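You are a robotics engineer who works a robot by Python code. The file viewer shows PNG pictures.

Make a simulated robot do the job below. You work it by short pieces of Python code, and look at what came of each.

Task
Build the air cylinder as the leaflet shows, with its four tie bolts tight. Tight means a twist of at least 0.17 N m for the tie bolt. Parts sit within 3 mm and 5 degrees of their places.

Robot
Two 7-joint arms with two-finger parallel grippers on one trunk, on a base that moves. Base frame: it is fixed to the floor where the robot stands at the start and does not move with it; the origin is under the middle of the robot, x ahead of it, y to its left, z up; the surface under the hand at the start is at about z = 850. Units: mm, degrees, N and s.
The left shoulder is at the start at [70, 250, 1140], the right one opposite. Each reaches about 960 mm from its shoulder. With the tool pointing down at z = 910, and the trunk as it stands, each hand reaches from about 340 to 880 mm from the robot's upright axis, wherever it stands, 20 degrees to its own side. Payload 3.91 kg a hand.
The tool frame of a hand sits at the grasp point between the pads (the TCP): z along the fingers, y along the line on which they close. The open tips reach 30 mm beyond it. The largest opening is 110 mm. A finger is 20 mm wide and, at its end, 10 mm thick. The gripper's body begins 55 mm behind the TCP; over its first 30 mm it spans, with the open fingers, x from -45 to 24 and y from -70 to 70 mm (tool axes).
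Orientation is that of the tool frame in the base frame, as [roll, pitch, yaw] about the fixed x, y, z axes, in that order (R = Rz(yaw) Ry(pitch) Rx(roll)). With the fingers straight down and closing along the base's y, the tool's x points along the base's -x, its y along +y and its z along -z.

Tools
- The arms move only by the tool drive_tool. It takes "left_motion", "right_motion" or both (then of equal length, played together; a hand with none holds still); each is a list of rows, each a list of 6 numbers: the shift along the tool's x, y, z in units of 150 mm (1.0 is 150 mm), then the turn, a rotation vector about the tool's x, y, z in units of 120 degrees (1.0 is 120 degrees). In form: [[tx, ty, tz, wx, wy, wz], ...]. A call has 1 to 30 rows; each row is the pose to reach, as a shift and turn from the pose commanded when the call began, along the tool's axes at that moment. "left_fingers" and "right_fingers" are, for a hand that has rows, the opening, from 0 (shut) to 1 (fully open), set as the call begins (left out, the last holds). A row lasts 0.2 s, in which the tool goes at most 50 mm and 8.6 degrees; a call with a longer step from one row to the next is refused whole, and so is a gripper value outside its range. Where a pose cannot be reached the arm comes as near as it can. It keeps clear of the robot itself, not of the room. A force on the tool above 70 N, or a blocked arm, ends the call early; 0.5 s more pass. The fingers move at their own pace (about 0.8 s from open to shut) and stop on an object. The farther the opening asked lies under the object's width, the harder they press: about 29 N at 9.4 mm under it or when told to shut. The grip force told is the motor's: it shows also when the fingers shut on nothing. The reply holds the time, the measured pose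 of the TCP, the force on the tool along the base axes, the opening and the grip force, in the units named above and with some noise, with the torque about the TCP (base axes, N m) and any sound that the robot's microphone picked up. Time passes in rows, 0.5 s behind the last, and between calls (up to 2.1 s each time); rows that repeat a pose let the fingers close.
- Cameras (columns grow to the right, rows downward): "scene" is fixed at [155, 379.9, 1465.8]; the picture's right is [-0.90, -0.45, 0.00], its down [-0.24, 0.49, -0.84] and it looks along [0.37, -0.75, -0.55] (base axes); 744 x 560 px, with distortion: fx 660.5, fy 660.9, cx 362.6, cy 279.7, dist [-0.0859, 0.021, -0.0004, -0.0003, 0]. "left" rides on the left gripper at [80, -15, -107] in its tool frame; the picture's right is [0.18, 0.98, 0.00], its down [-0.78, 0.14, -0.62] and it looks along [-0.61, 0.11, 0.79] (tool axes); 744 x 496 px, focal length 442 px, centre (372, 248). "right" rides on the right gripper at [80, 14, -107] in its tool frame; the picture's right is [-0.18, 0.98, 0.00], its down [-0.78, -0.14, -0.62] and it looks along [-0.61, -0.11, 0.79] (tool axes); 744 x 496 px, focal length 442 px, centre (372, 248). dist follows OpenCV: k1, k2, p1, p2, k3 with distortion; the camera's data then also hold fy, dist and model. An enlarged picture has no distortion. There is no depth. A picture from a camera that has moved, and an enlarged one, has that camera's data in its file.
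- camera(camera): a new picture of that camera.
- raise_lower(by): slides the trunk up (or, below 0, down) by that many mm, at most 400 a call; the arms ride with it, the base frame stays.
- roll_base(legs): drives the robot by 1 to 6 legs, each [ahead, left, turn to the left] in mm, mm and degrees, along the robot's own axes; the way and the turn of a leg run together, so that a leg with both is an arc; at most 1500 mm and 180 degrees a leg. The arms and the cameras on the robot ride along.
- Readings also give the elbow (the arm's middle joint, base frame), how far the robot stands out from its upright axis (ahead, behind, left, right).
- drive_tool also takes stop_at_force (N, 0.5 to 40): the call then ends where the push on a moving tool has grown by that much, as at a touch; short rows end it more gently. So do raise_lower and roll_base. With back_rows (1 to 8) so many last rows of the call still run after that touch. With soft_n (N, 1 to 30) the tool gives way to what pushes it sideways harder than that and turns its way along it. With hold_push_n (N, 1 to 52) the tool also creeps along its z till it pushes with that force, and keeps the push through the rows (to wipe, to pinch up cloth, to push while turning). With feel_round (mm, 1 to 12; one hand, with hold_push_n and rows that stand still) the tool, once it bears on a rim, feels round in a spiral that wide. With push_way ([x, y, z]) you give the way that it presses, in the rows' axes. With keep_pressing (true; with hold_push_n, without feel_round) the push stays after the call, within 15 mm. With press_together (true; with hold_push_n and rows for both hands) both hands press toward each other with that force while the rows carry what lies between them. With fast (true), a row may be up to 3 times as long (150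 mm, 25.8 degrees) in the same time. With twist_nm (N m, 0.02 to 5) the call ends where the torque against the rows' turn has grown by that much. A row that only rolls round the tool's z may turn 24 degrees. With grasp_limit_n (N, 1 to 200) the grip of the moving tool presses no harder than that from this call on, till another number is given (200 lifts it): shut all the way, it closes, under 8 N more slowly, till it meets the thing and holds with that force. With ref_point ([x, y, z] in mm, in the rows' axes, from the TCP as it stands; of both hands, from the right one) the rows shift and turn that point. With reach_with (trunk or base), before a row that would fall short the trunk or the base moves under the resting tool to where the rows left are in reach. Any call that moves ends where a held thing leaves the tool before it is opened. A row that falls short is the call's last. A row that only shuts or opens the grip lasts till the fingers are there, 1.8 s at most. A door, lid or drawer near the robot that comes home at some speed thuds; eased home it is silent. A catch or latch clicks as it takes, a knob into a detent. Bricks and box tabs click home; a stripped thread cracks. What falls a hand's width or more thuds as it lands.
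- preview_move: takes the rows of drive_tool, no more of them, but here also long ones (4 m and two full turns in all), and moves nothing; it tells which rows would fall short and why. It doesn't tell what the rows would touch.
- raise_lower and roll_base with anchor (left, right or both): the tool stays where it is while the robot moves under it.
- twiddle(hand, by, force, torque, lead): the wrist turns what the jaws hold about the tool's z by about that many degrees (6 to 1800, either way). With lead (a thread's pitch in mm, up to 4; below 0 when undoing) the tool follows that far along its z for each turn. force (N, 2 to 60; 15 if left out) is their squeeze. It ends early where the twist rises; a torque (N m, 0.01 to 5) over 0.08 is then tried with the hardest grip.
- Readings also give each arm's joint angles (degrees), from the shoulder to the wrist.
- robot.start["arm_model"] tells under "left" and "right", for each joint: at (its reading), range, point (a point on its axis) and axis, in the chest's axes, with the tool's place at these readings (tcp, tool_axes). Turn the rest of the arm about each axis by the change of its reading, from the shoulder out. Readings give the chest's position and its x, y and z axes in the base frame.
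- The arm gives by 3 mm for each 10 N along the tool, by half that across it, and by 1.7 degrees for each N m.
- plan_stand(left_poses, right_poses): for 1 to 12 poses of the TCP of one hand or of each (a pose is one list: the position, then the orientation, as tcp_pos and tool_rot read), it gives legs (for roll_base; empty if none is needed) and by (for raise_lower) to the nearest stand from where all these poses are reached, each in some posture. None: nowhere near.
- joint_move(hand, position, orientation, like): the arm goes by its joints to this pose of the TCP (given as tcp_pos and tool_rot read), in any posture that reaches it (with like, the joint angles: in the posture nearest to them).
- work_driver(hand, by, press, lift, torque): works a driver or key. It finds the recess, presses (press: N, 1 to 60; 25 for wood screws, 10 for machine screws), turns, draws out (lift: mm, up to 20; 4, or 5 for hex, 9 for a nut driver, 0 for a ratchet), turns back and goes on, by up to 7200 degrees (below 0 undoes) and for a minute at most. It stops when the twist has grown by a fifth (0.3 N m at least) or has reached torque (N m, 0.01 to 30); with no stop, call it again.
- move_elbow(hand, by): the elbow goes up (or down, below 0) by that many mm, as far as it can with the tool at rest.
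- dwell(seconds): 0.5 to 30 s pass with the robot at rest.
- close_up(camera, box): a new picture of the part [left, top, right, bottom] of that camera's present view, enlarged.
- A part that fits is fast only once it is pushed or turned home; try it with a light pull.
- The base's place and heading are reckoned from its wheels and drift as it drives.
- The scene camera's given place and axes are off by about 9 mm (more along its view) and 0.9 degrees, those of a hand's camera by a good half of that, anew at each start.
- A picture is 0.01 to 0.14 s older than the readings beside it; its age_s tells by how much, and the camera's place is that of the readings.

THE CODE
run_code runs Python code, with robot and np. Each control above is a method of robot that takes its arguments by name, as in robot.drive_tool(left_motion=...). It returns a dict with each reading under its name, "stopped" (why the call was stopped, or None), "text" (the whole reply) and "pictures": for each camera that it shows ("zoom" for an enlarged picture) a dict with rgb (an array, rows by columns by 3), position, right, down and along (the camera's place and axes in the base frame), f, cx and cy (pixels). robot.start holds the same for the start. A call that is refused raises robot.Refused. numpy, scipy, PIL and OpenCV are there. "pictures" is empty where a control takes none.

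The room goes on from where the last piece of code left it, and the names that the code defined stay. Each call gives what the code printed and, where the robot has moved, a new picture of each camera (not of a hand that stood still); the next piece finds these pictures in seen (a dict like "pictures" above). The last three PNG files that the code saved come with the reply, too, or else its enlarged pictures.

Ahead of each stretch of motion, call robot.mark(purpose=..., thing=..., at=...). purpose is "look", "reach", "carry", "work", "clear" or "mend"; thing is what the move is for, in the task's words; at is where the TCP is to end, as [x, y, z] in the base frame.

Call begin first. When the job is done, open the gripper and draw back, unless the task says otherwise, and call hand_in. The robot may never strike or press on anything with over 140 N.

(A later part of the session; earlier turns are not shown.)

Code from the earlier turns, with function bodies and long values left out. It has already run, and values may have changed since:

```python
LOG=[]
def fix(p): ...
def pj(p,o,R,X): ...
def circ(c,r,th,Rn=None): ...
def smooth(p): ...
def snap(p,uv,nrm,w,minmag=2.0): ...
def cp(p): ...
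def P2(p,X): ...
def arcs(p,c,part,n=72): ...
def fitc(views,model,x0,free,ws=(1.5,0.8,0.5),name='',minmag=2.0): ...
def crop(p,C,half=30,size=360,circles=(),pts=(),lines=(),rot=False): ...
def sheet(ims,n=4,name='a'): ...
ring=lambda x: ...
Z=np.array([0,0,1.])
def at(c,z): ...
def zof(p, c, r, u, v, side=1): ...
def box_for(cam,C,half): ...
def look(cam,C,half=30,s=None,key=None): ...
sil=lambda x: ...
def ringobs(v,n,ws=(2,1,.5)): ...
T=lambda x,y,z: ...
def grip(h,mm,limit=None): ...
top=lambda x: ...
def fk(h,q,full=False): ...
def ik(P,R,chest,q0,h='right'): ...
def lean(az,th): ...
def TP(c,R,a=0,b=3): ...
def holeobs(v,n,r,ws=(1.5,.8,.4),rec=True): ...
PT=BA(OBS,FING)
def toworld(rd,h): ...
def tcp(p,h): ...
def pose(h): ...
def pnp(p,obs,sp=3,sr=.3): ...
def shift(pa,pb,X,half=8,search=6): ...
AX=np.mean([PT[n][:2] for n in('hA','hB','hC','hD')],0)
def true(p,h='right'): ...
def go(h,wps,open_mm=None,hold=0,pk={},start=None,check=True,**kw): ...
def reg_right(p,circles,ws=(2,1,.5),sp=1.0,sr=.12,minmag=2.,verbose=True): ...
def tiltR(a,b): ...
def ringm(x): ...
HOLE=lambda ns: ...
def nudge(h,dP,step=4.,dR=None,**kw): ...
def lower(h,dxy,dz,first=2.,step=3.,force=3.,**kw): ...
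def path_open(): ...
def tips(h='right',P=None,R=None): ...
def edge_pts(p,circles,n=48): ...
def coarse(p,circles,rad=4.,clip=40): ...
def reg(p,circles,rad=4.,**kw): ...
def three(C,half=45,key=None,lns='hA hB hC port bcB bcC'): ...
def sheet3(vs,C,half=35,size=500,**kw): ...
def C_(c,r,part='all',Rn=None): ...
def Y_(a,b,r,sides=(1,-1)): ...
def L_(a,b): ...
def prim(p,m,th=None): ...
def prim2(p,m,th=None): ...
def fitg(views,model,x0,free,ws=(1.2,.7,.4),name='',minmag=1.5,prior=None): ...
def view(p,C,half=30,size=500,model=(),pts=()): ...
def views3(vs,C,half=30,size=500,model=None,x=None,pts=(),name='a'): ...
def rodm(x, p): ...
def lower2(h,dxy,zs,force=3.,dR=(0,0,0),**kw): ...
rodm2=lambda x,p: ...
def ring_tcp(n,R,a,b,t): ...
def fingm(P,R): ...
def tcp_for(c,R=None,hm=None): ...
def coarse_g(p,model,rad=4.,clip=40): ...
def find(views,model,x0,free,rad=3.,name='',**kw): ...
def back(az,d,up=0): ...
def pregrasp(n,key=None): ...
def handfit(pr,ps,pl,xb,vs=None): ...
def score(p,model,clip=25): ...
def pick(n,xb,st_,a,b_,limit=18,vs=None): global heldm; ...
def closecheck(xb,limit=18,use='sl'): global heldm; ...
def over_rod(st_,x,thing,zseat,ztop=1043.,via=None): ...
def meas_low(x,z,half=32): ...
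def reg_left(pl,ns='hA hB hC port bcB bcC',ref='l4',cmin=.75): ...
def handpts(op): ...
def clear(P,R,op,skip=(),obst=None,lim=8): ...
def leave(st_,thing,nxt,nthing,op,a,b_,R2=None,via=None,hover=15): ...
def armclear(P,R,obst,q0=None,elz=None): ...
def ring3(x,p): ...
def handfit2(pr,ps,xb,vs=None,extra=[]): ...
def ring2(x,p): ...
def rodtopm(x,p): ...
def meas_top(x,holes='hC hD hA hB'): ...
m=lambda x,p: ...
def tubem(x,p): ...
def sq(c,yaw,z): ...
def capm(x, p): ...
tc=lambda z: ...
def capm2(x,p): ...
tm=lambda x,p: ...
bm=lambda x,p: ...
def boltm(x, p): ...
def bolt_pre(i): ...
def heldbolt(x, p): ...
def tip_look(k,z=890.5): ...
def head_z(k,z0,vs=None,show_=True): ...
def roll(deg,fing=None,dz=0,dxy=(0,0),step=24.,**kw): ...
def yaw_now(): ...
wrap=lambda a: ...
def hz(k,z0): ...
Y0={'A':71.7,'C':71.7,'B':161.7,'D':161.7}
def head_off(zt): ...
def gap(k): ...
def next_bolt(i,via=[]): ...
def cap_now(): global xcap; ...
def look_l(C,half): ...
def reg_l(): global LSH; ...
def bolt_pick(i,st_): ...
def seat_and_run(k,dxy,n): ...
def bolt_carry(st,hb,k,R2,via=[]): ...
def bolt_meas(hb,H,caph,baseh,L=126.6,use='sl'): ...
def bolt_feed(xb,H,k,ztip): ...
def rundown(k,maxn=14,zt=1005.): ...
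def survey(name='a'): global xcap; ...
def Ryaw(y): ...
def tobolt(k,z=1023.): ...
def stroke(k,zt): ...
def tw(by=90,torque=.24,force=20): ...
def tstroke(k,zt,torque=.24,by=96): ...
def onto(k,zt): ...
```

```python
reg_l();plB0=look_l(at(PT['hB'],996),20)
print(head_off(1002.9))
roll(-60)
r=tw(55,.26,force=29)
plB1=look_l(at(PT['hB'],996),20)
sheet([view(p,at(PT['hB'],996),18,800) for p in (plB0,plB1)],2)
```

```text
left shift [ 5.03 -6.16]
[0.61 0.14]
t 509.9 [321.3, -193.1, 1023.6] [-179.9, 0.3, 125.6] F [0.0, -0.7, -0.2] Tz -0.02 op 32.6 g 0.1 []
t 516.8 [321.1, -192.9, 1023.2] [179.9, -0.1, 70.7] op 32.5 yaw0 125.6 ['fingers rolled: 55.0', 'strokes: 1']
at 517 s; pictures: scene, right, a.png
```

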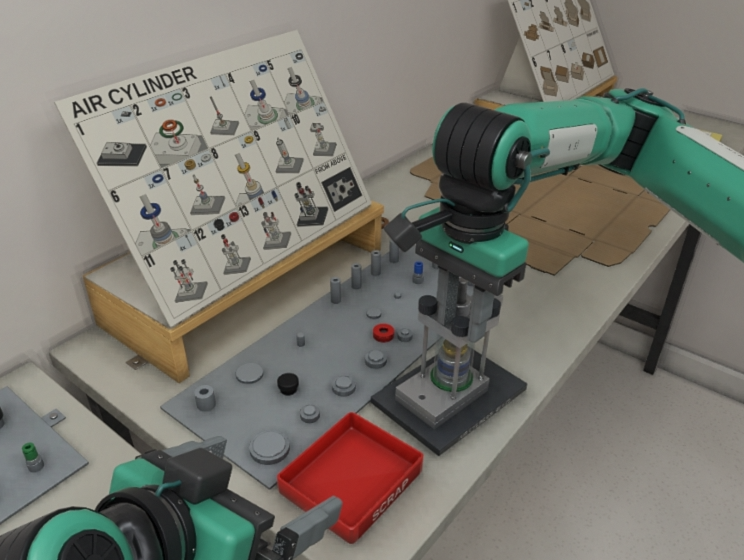

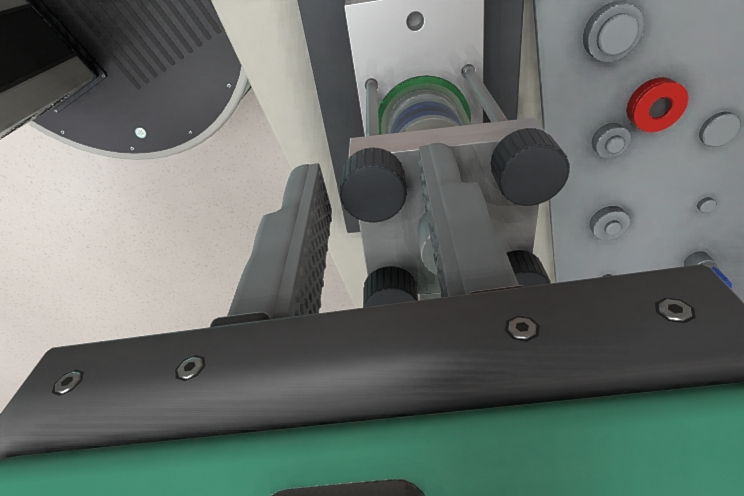

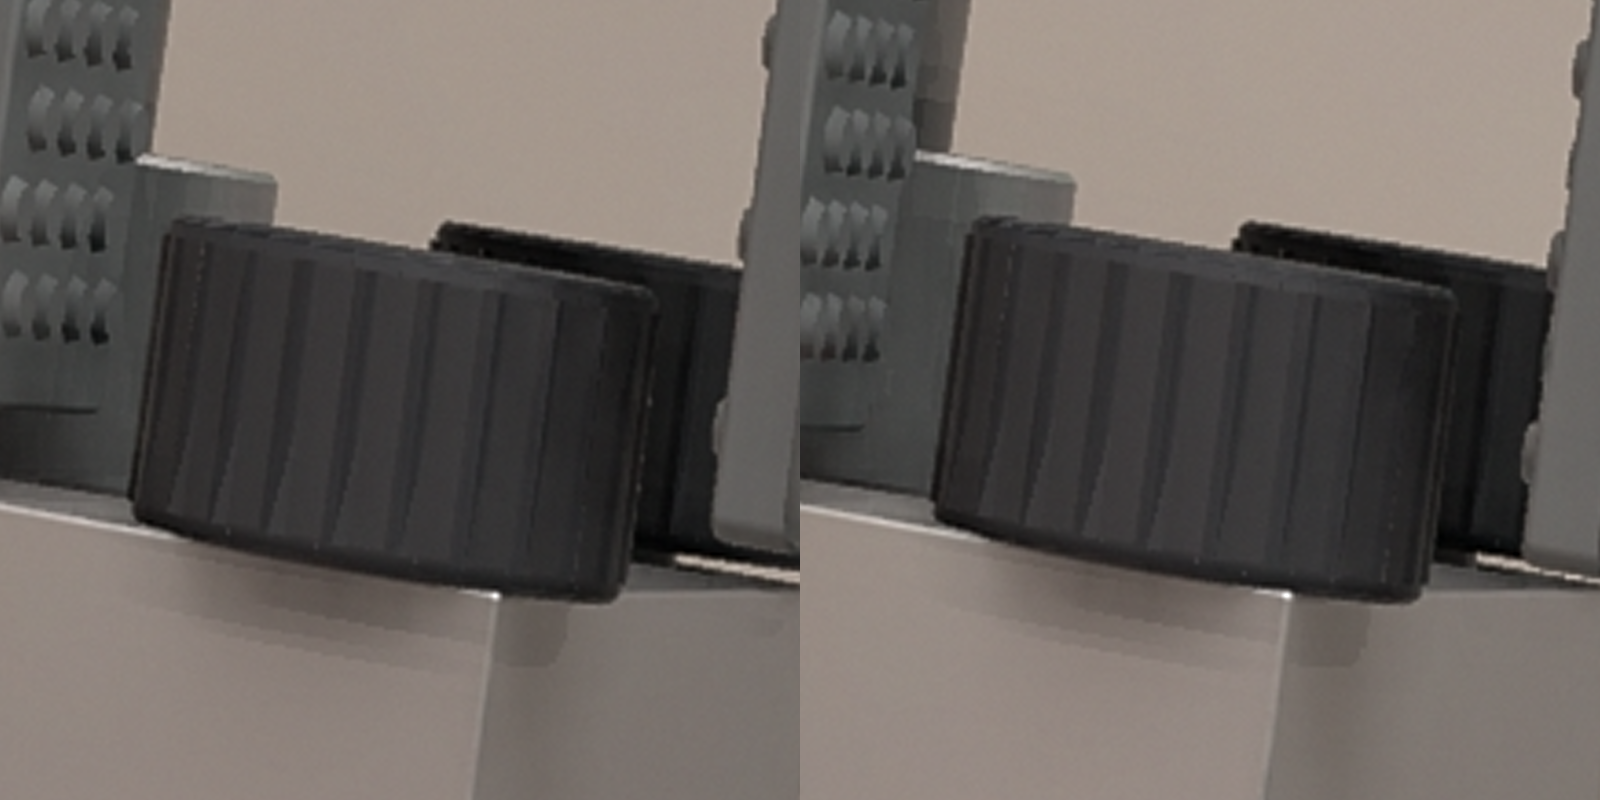

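```python
from scipy.ndimage import gaussian_filter1d
def edge_y(im,x0,x1,y0,y1):
    g=im.astype(float).mean(2);o=[]
    for x in range(x0,x1):
        c=gaussian_filter1d(g[y0:y1,x],1.5);dv=-np.diff(c);i=np.argmax(dv);w=dv[max(i-5,0):i+6].clip(0);o.append(y0+(np.arange(max(i-5,0),max(i-5,0)+len(w))*w).sum()/w.sum())
    return np.mean(o)
for p in (plB0,plB1):
    im=view(p,at(PT['hB'],996),18,800)
    print(edge_y(im,290,420,190,290),edge_y(im,480,700,200,290),edge_y(im,290,420,190,290)-edge_y(im,480,700,200,290))
print(r['text'])
```

```text
238.0148874054062 243.14525200846924 -5.130364603063043
238.49594577962358 242.6134778394407 -4.117532059817108
time: 516.8
left_tcp_pos: [386.5, 116.7, 1025.2]
left_tool_rot: [-179.9, 61.0, 85.5]
left_wrist_force: [0.7, -0.9, -0.2]
left_mean force: [0.24, -0.04, 0.14]
left_torque: [-0.03, -0.01, -0.02]
left_opening: 110.1
left_grasp_force: 0.1
left_joint angles: [57.6, 48.7, -47.0, 112.0, 116.0, -66.2, -42.7]
left_elbow: [172.6, 538.9, 978.2]
right_tcp_pos: [321.1, -192.9, 1023.2]
right_tool_rot: [179.9, -0.1, 70.7]
right_wrist_force: [-0.6, 1.1, 0.8]
right_mean force: [0.11, -0.03, -0.14]
right_torque: [0.03, 0.0, 0.01]
right_opening: 32.5
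right_grasp_force: 0.2
right_joint angles: [91.8, 48.7, -75.1, 123.7, -80.1, 102.7, 5.6]
right_elbow: [213.9, -535.5, 1129.3]
trunk travel left (down, up): [-549.0, 391.0]
robot x, y, heading: [-137.2, -2.2, 0.1]
stands out: [598.0, 290.0, 627.0, 614.0]
chest position: [-133.8, 0.1, 1114.8]
chest axes: [[1.0, 0.0013, -0.0036], [-0.0013, 1.0, -0.0001], [0.0036, 0.0001, 1.0]]
fingers rolled: 55.0
strokes: 1
at 517 s; pictures: none, as the robot has not moved
```

```python
roll(-46)
r=grip('right',0,200)
r=roll(37,step=3.,twist_nm=.23)
plB2=look_l(at(PT['hB'],996),20)
sheet([view(p,at(PT['hB'],996),18,800) for p in (plB1,plB2)],2)
```

```text
t 517.6 [321.8, -193.5, 1024.1] [180.0, -0.1, 116.7] F [0.7, 0.8, 0.6] Tz 0.0 op 32.5 g 0.0 []
t 518.2 stop: None | right [321.2, -193.3, 1022.5] [180.0, -0.1, 116.7] F [-0.8, 0.6, 0.1] T [0.01, 0.02, 0.02] open 20.6 grip 28.8 q [92.3, 49.0, -75.8, 123.6, -79.9, 102.2, -40.7]
   > right joints allow a turn about the tool's z of: [210.0, -130.0]
t 520.7 [321.0, -193.2, 1022.5] [179.8, 0.1, 102.7] F [-0.7, 1.4, 0.2] Tz -0.08 op 20.3 g 28.1 ['stopped in row 6 (right hand): the torque grew by the amount asked; the commanded pose is now the measured one']
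at 521 s; pictures: scene, right, a.png
```

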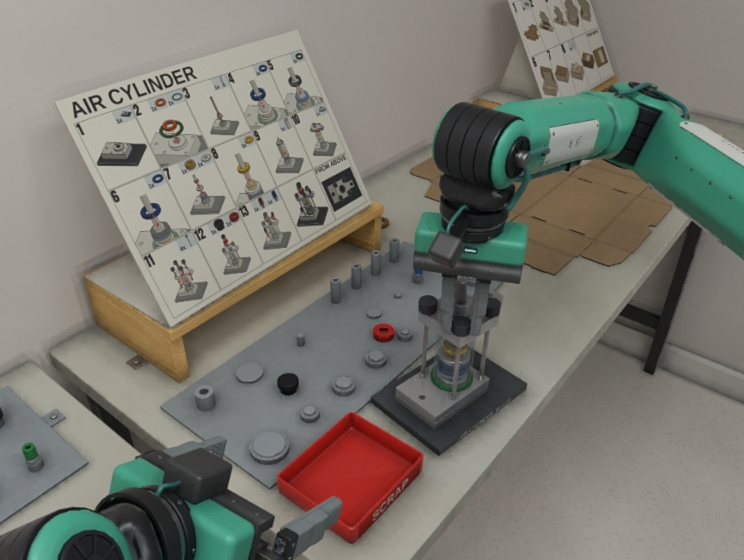

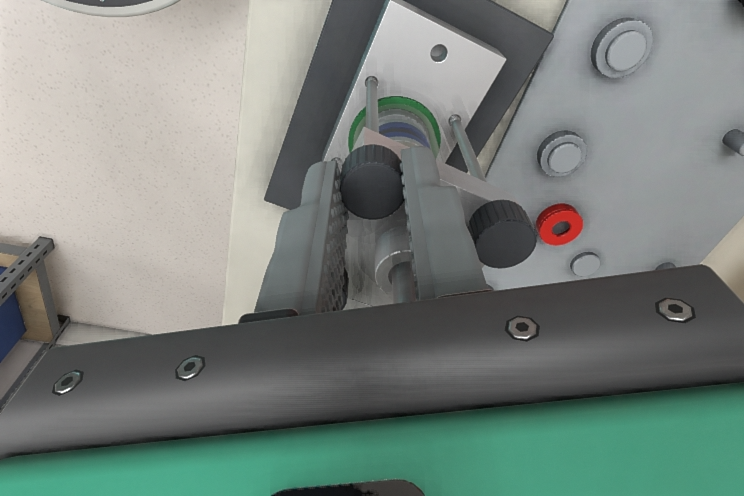

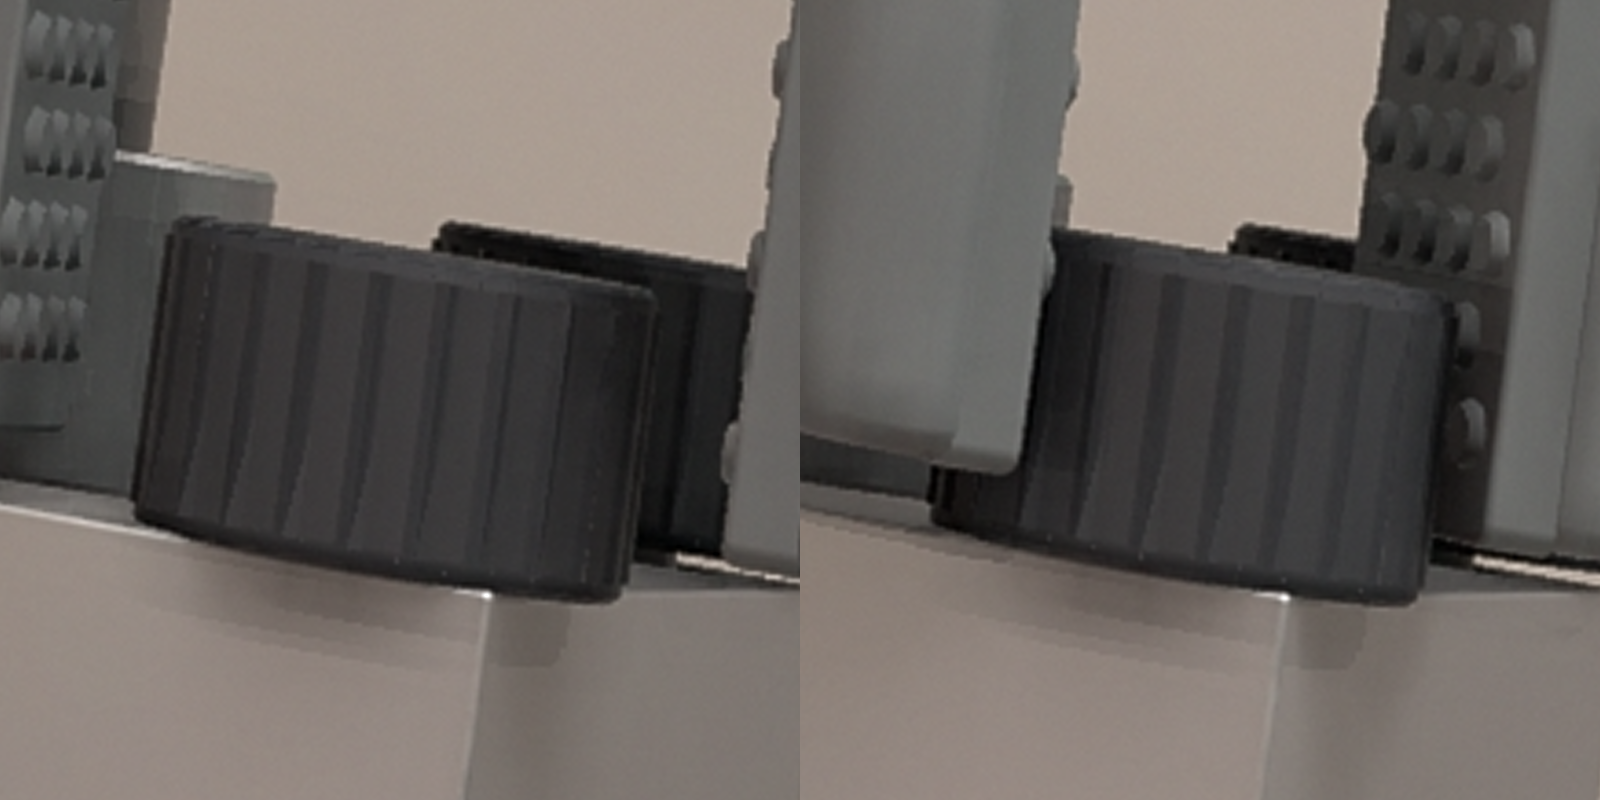

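```python
r=tw(30,.25,force=29)
plB3=look_l(at(PT['hB'],996),20)
sheet([view(p,at(PT['hB'],996),18,800) for p in (plB2,plB3)],2)
```

```text
t 529.6 [322.2, -192.4, 1022.3] [-179.9, -0.2, 98.9] op 32.7 yaw0 102.69999999999997 ['fingers rolled: 1.0', 'strokes: 2', 'stopped: the twist at the wrist rose to the torque asked for']
at 530 s; pictures: scene, right, a.png
```

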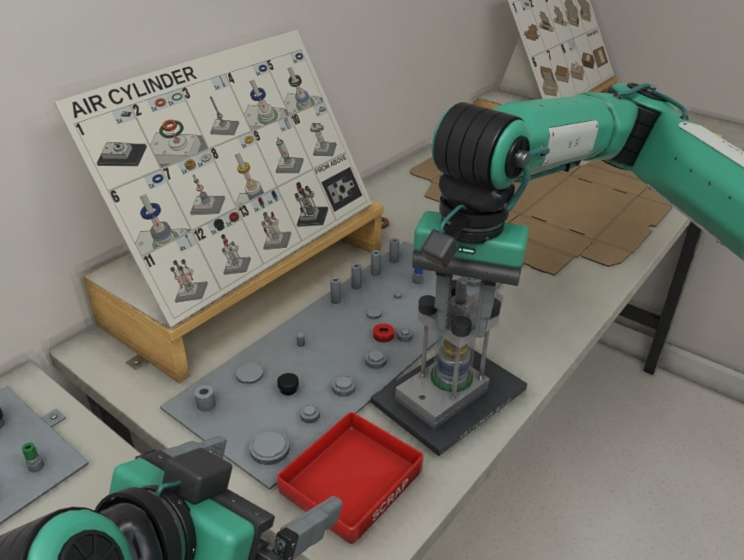

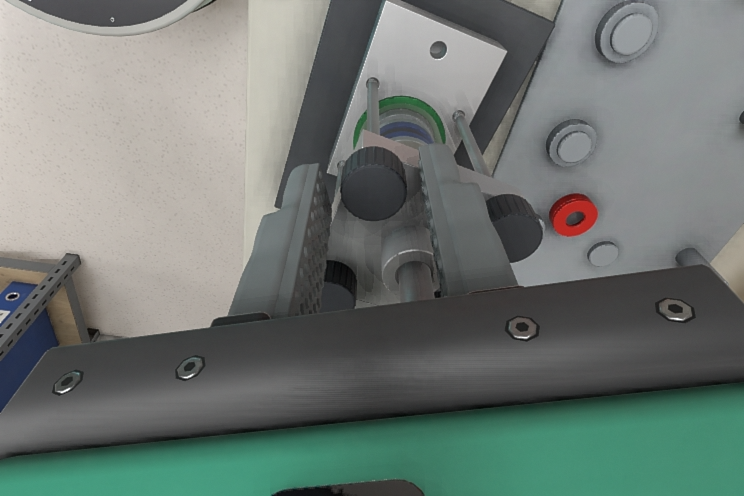

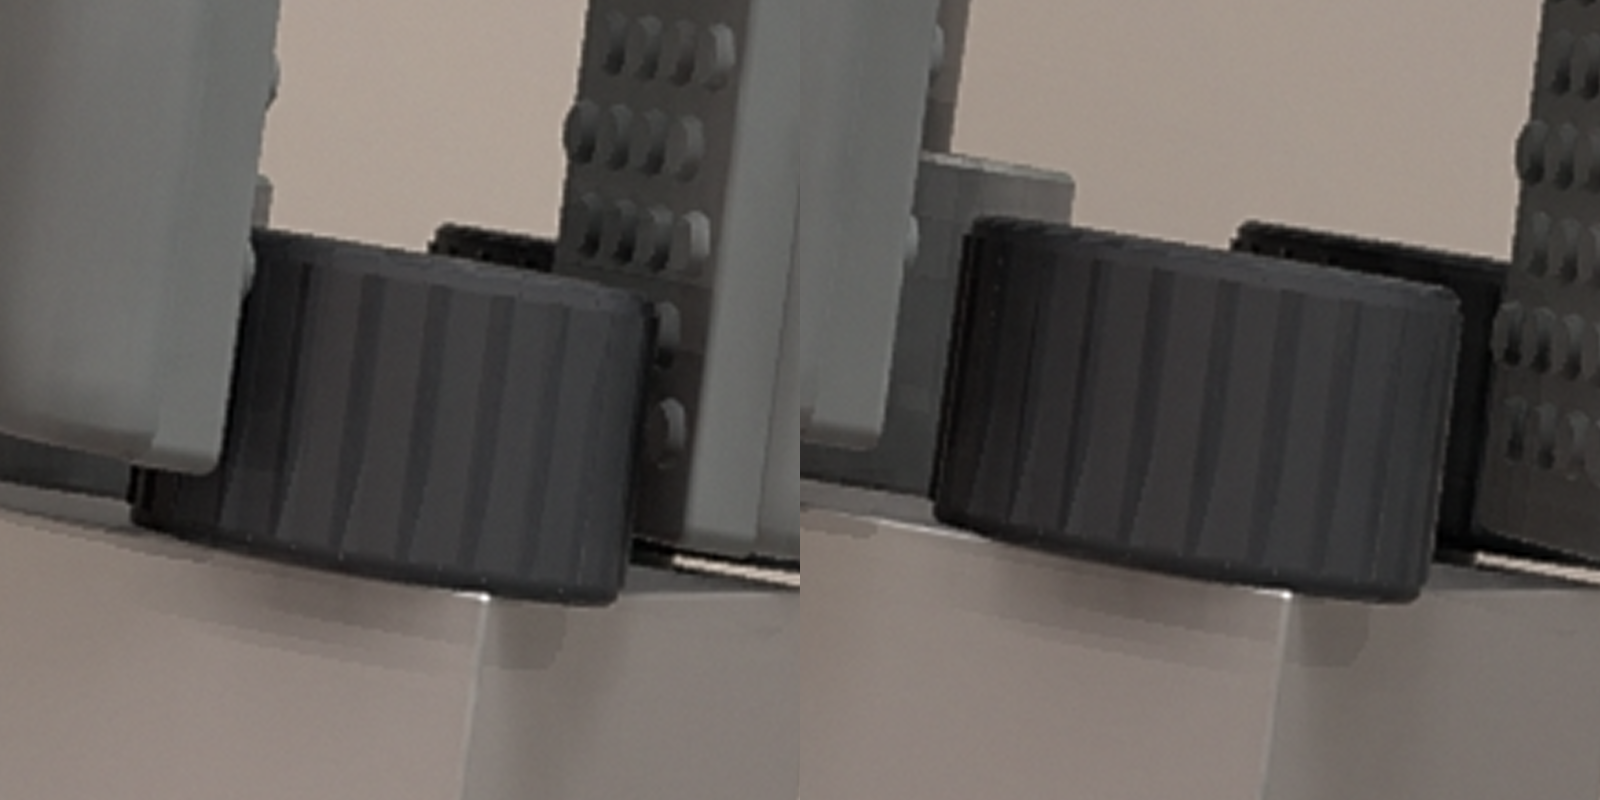

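```python
print([ (l['time'],x) for l in LOG for x in l['text'].split('\n') if 'sound' in x.lower() or 'heard' in x.lower() or 'crack' in x.lower()])
r=grip('right',0,200)
r=roll(8,step=4.)
T=[r['right_torque'][2]]
for i in range(6):
    q=robot.camera(camera='left')
    T.append((q.get('time'),q.get('right_torque')))
print(T)
plB4=look_l(at(PT['hB'],996),20)
sheet([view(p,at(PT['hB'],996),18,800) for p in (plB3,plB4)],2)
```

```text
[]
t 530.2 stop: None | right [322.4, -192.5, 1022.4] [-179.8, -0.2, 98.9] F [0.0, 1.2, 0.2] T [-0.01, 0.05, 0.04] open 20.5 grip 29.0 q [93.9, 49.0, -77.2, 123.4, -79.0, 101.6, -23.0]
   > right joints allow a turn about the tool's z of: [200.0, -150.0]
t 531.0 [322.3, -192.8, 1022.3] [-179.9, -0.1, 91.5] F [-0.7, 1.0, -0.3] Tz 0.26 op 20.4 g 28.8 []
[0.26, (None, None), (None, None), (None, None), (None, None), (None, None), (None, None)]
at 531 s; pictures: scene, right, a.png
```

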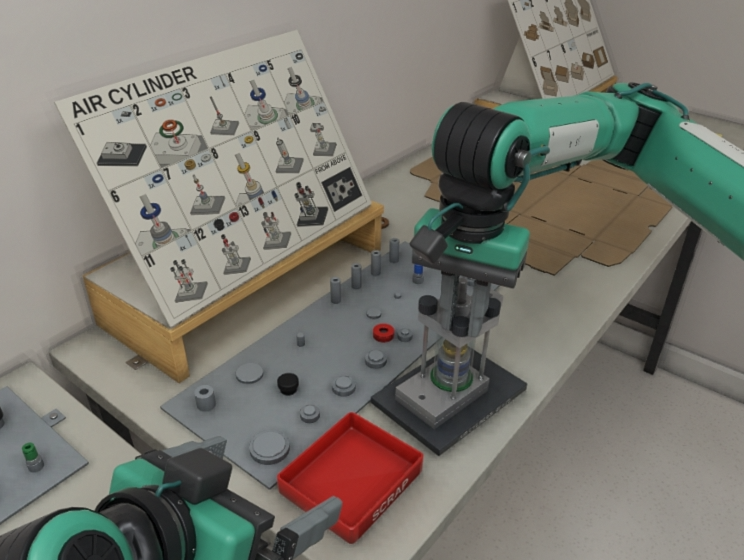

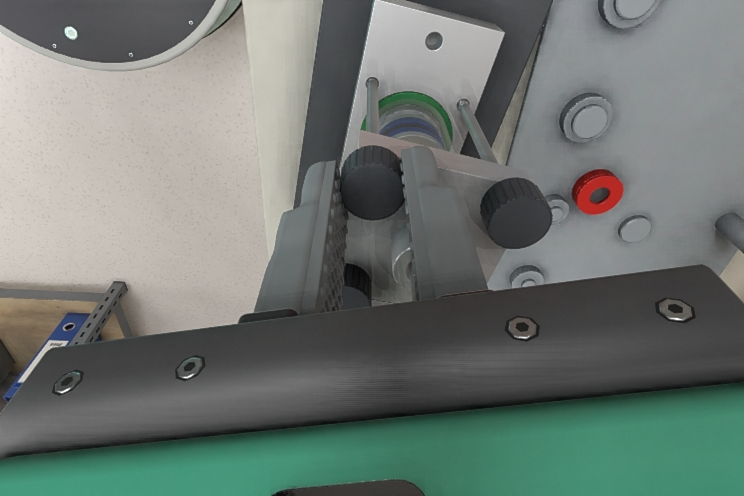

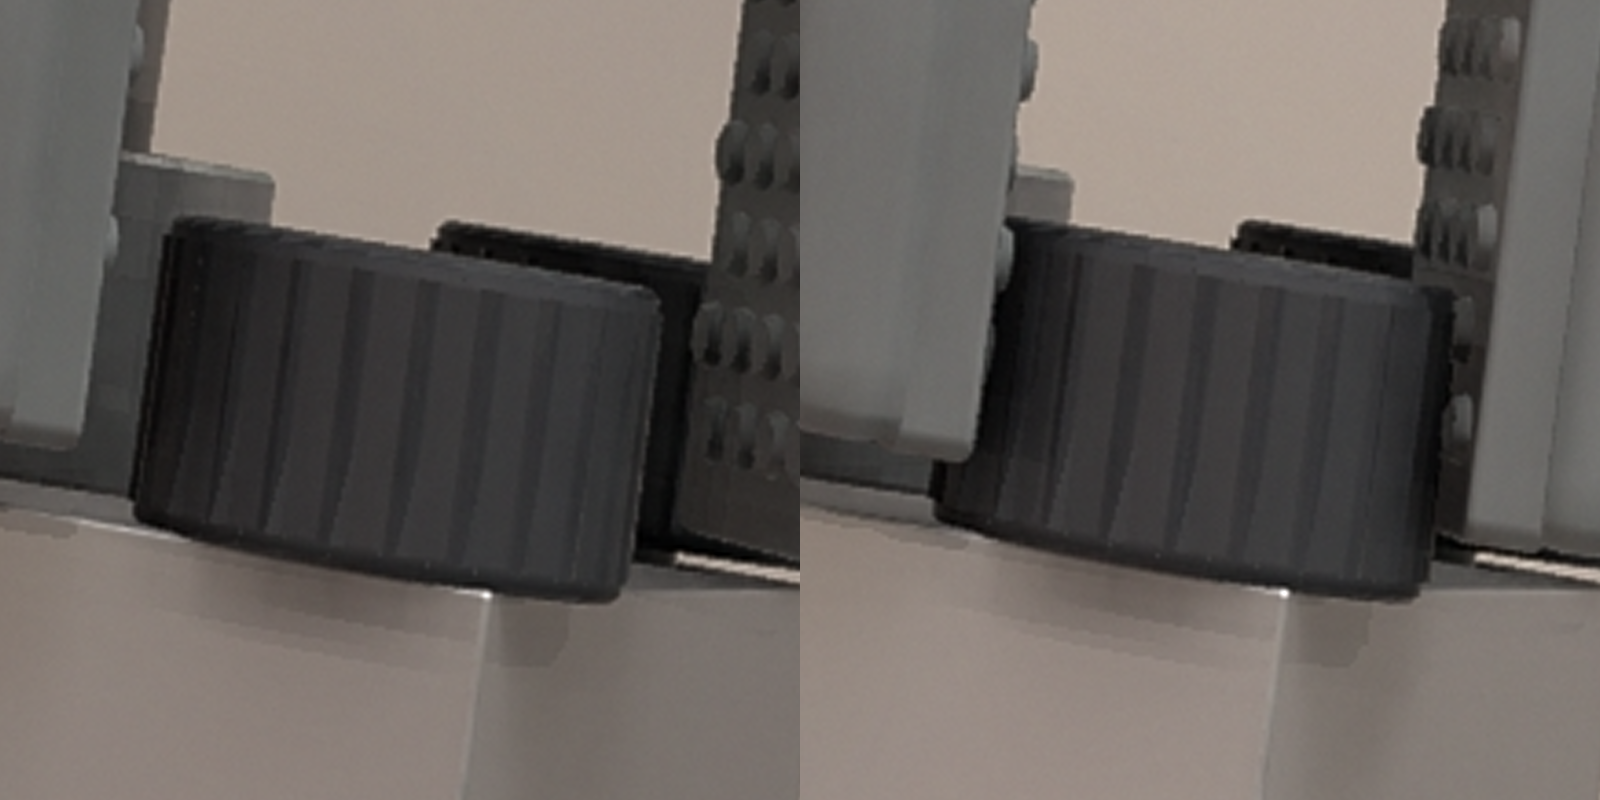

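```python
r=roll(20,step=5.)
plB5=look_l(at(PT['hB'],996),20)
sheet([view(p,at(PT['hB'],996),18,800) for p in (plB4,plB5)],2)
```

```text
t 532.1 [322.0, -192.6, 1022.2] [179.9, 0.0, 71.3] F [-1.6, 2.1, -0.6] Tz 0.02 op 20.4 g 29.4 []
at 532 s; pictures: scene, right, a.png
```

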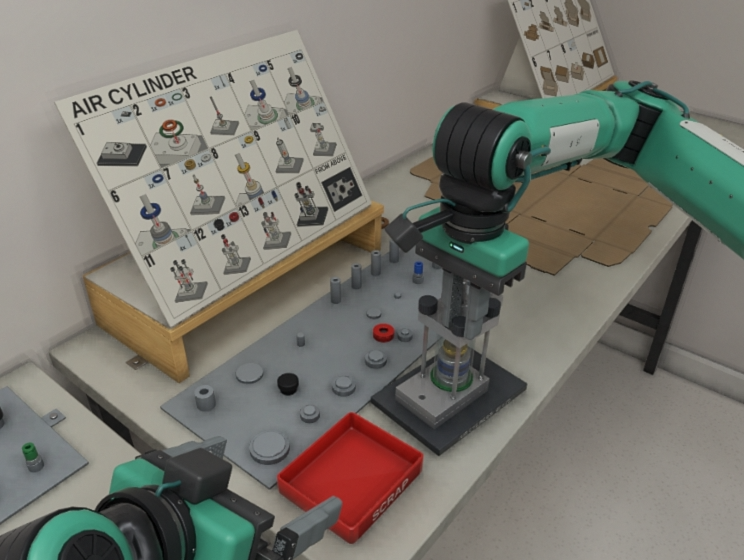

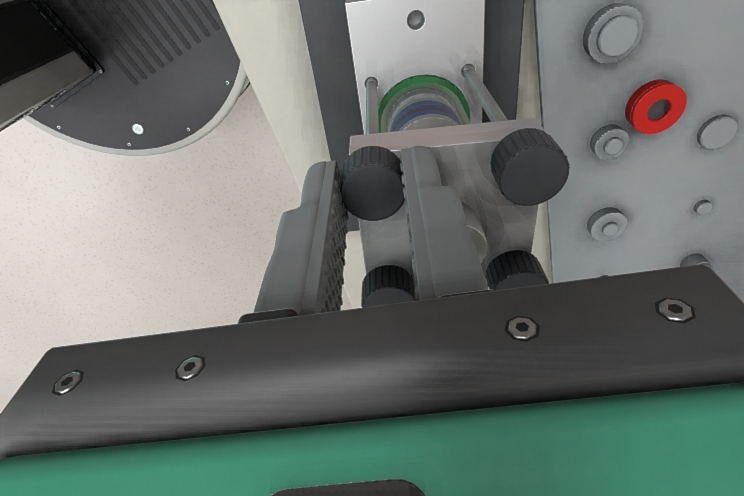

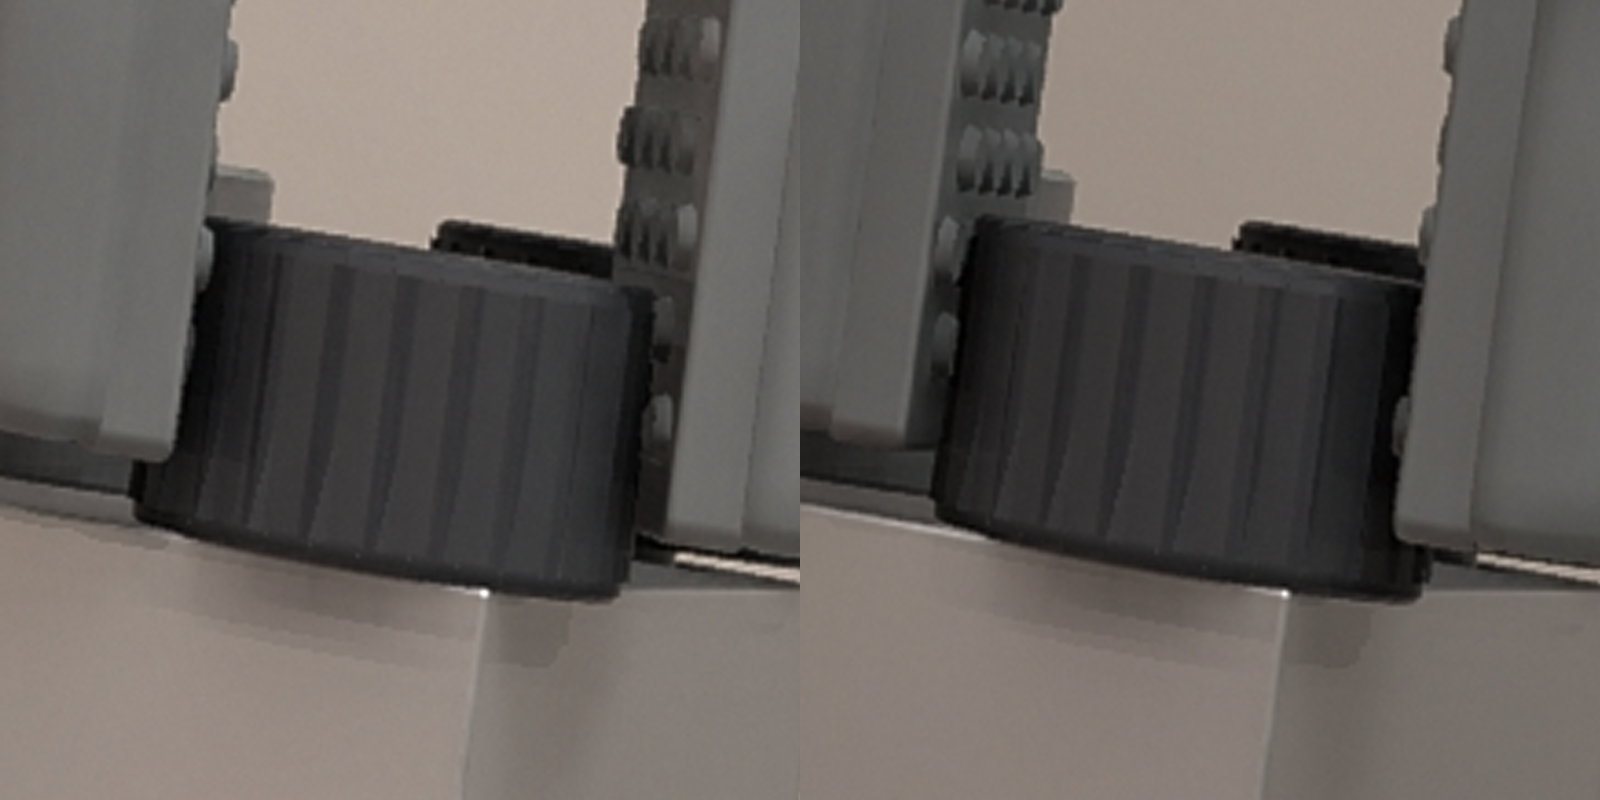

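```python
robot.mark(purpose='clear',thing='tie bolt',at=[322.,-192.6,1022.])
r=grip('right',30)
onto('A',1003.87)
def fstroke(k,zt,step=24.,deg=96,back_=True):
    if back_: roll(wrap(yaw_now()-Y0[k]),fing=28.5)
    d=head_off(zt);dd=np.clip(d*.5,-1,1) if np.linalg.norm(d)>1.0 else np.zeros(2)
    print('head off',d)
    return roll(deg,fing=0,dxy=dd,step=step,grasp_limit_n=200)
r=fstroke('A',1003.87,back_=False)
r=fstroke('A',1003.6)
r=fstroke('A',1003.35)
x,hs=survey()
```

```text
t 532.7 stop: None | right [320.2, -193.6, 1023.2] [-179.9, -0.1, 71.2] F [-1.0, -0.1, -0.5] T [0.01, -0.03, 0.03] open 30.4 grip 0.0 q [94.6, 49.2, -78.0, 123.5, -78.9, 101.1, 4.5]
   > right joints allow a turn about the tool's z of: [170.0, -170.0]
t 534.4 stop: None | right [368.3, -209.0, 1045.8] [180.0, 0.4, 71.7] F [0.2, 0.3, -0.4] T [-0.02, -0.01, -0.01] open 32.4 grip 0.2 q [99.3, 48.4, -81.5, 114.4, -78.0, 101.6, -4.0]
   > right joints allow a turn about the tool's z of: [180.0, -170.0]
   rows 7 moved-asked [-1.07  1.72 -0.2 ] rot err [-0.38  0.13 -0.  ]
head off [ 0.03 -1.71] [ 365.9 -208.8 1045.8]
t 535.8 stop: None | right [370.2, -211.6, 1022.3] [180.0, 0.4, 71.7] F [-0.8, 0.4, -0.2] T [0.02, -0.01, -0.03] open 32.4 grip 0.0 q [97.1, 49.2, -82.4, 115.5, -80.4, 99.8, -4.3]
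   > right joints allow a turn about the tool's z of: [180.0, -160.0]
   rows 3 moved-asked [ 1.87 -0.89 -0.7 ] rot err [-0.  0.  0.]
head off [-0.24  0.38]
head off [-0.24  0.38]
t 537.4 [368.6, -211.4, 1022.3] [-180.0, 0.4, -24.1] F [-5.2, 1.7, -0.7] Tz -0.02 op 20.5 g 29.4 []
t 540.0 [369.8, -211.5, 1021.8] [179.9, 0.0, 71.8] F [-0.4, 0.0, -0.1] Tz -0.01 op 28.3 g 0.0 []
head off [0.42 0.88]
t 541.8 [369.8, -211.0, 1021.9] [180.0, 0.2, -24.8] F [-5.2, 0.9, -0.3] Tz 0.02 op 20.5 g 29.0 []
t 544.0 [371.3, -211.2, 1021.3] [179.8, 0.0, 72.2] F [-0.1, 0.2, 1.0] Tz -0.03 op 28.7 g 0.1 []
head off [-0.46  0.83]
t 545.7 [369.4, -210.9, 1022.5] [-179.9, 0.0, -24.2] F [-0.1, 1.1, -0.7] Tz 0.02 op 20.9 g 29.1 []
left shift [ 5.4 -9.2]
cap [ 333.14 -226.27  988.59   67.08    3.76   54.1     4.4    34.      0.54    0.12   11.96   19.71]  scene 181/189 left 110/143
head A [ 366.69 -210.52 1003.3 ]  scene 27/34 left 24/24
head B [ 318.54 -191.55 1002.89]  scene 61/62 left 55/60
head C [ 299.55 -240.21 1003.86]  scene 53/62 left 44/59
head D [ 347.84 -259.18 1002.69]  scene 33/49 left 25/39
at 546 s; pictures: scene, right, a.png
```

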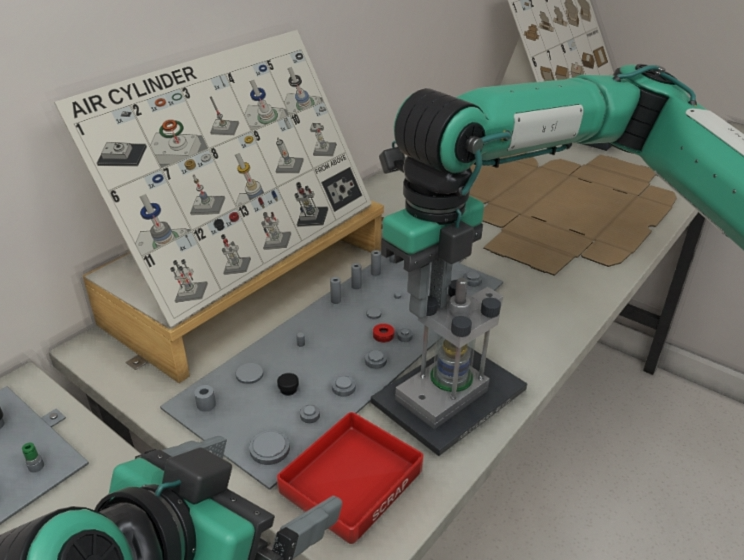

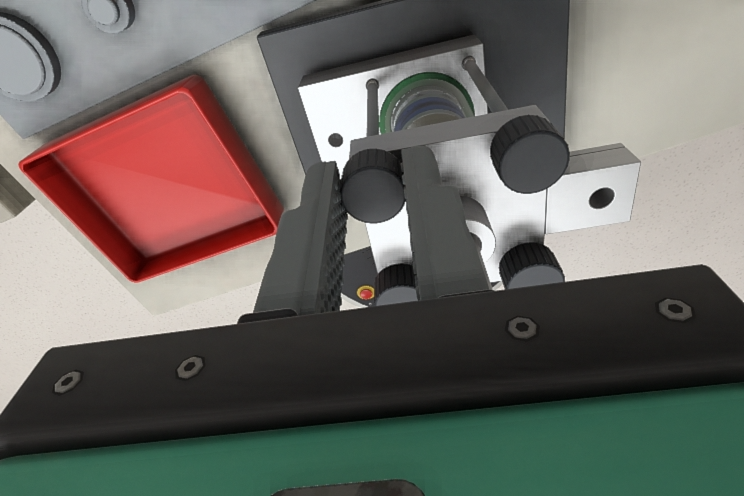

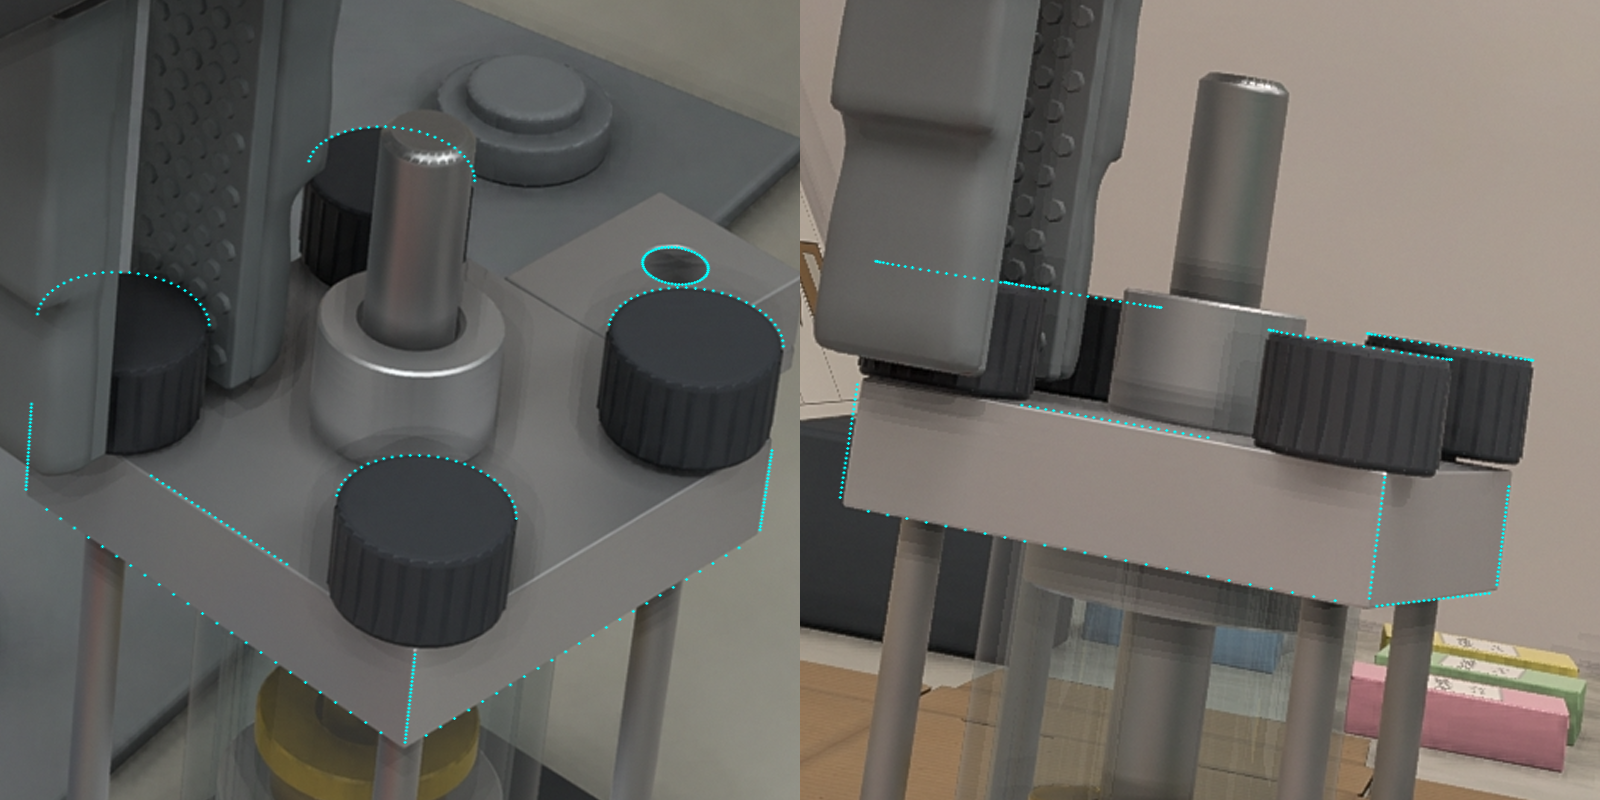

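```python
def hgt(k):
    ps=look('scene',at(AX,990),55,s=6);pl=look_l(at(AX,990),55)
    hm=lambda x,p:[C_(x[:3]-Z*.2,11.1,'far' if p['cam']=='scene' else 'near')]+([Y_(x[:3]-Z*2,x[:3]-Z*12,11.1)])
    return fitg([ps,pl],hm,at(PT['h'+k],1003.),[0,2],ws=(1.,.6,.4),name='head '+k)
r=fstroke('A',1003.3,step=16.)
hgt('A')
r=fstroke('A',1003.1,step=8.)
hgt('A')
pA0=look('scene',at(PT['hA'],996),20,s=6);pA0l=look_l(at(PT['hA'],996),20)
sheet([view(p,at(PT['hA'],996),18,800) for p in (pA0,pA0l)],2)
```

```text
t 547.2 [370.3, -211.7, 1023.9] [179.7, 0.0, 71.8] F [1.2, -0.3, -0.6] Tz 0.01 op 28.6 g 0.0 []
head off [-0.9  0.5]
t 549.4 [369.7, -210.5, 1022.0] [180.0, 0.1, -24.3] F [-2.2, 4.9, 0.6] Tz 0.06 op 20.6 g 28.9 []
head A [ 366.78 -210.52 1002.94]  scene 23/31 left 17/27
t 552.0 [369.2, -210.1, 1023.1] [179.9, 0.0, 71.8] F [-0.2, 0.5, 0.4] Tz 0.0 op 28.7 g 0.1 []
head off [-0.53  0.79]
t 555.2 [368.9, -210.9, 1022.4] [180.0, 0.0, -24.0] F [-2.2, 0.8, -0.4] Tz 0.12 op 20.3 g 28.0 []
head A [ 366.81 -210.52 1002.8 ]  scene 29/34 left 20/23
at 555 s; pictures: scene, a.png
```

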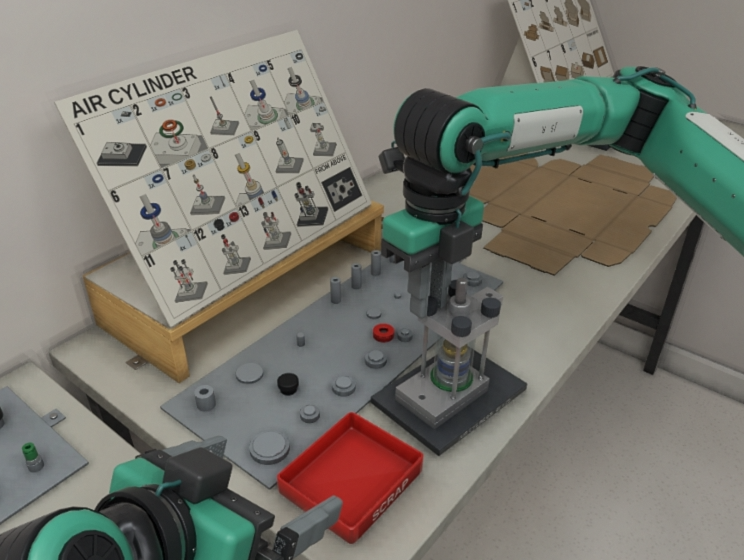

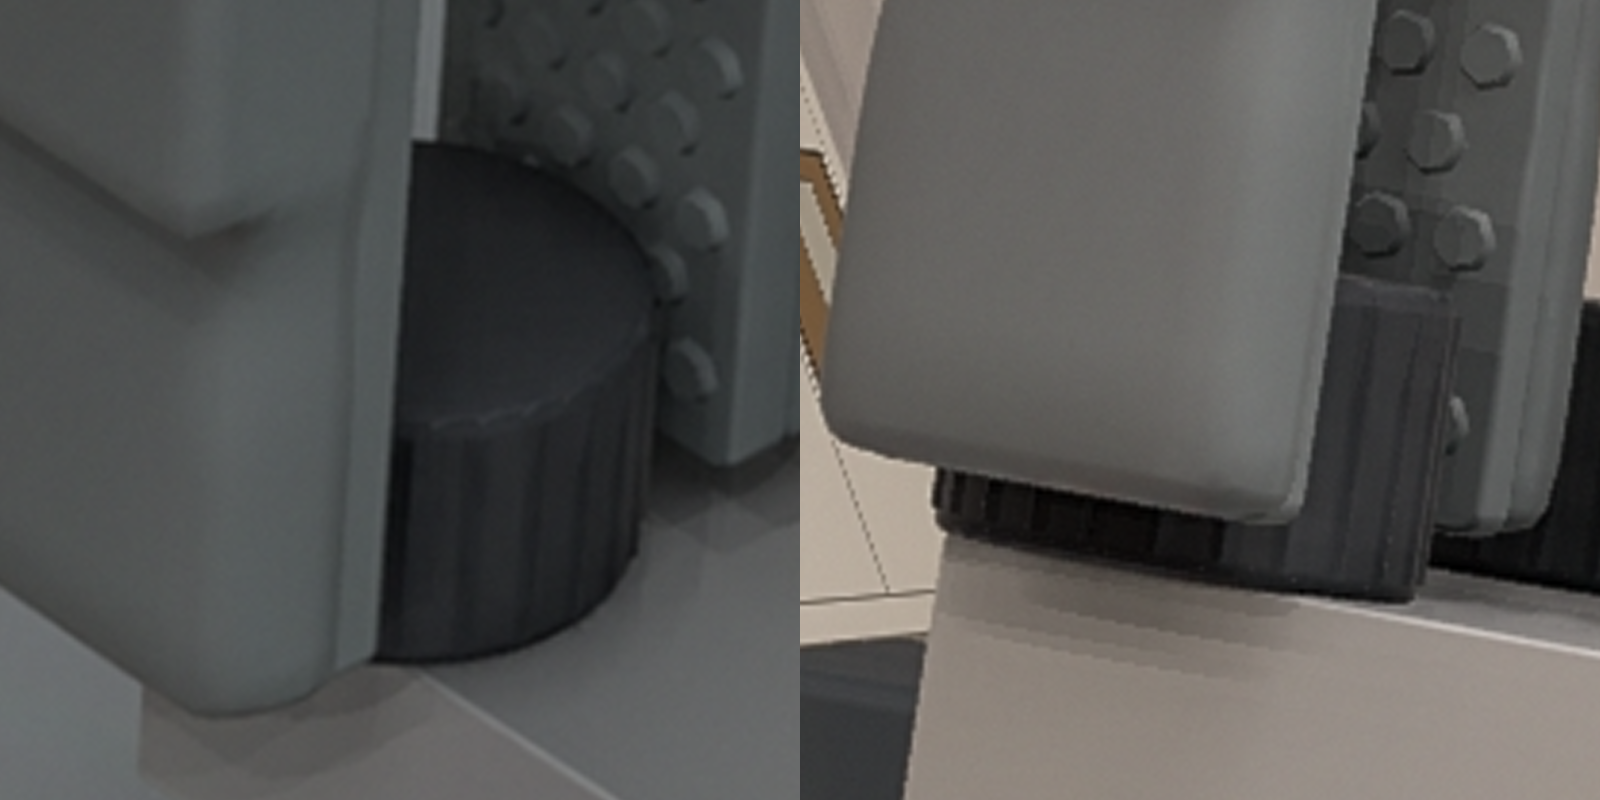

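```python
def finish(k,y0=None,n=4,deg=8,cam='left',back_=True):
    H=at(PT['h'+k],996)
    lk=(lambda:look_l(H,20)) if cam=='left' else (lambda:look(cam,H,20,s=6))
    if back_: roll(wrap(yaw_now()-(Y0[k] if y0 is None else y0)),fing=28.5)
    grip('right',0,200);ps=[lk()];T=[]
    for i in range(n):
        r=roll(deg,step=4.);ps.append(lk());T.append(r['right_torque'][2])
        if T[-1]>=.25: break
    print('torques',T)
    sheet([view(p,H,15,500) for p in ps],3);return T
T=finish('A')
```

```text
t 557.0 [369.6, -212.1, 1023.3] [179.8, -0.1, 71.8] F [-0.3, -0.9, -0.3] Tz 0.03 op 28.1 g 0.2 []
t 557.8 stop: None | right [369.2, -212.2, 1023.3] [-180.0, 0.0, 71.4] F [-2.7, 1.2, 0.2] T [0.01, 0.08, 0.05] open 20.4 grip 28.9 q [96.0, 49.1, -80.5, 115.3, -80.4, 100.8, -3.8]
   > right joints allow a turn about the tool's z of: [180.0, -170.0]
t 558.5 [369.3, -212.3, 1023.3] [-179.8, 0.0, 64.2] F [-1.0, 0.6, 1.5] Tz 0.14 op 20.3 g 29.3 []
t 559.3 [369.2, -212.3, 1023.2] [180.0, 0.0, 55.8] F [-2.0, 0.2, 2.4] Tz 0.21 op 20.4 g 29.2 []
t 560.0 [369.3, -212.3, 1023.2] [179.8, 0.1, 47.9] F [-1.0, 0.3, 2.4] Tz 0.2 op 20.4 g 29.3 []
t 560.7 [369.3, -212.4, 1023.2] [-180.0, 0.1, 40.0] F [-0.9, 0.5, 2.6] Tz 0.23 op 20.4 g 28.5 []
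torques [0.14, 0.21, 0.2, 0.23]
at 561 s; pictures: scene, right, a.png
```

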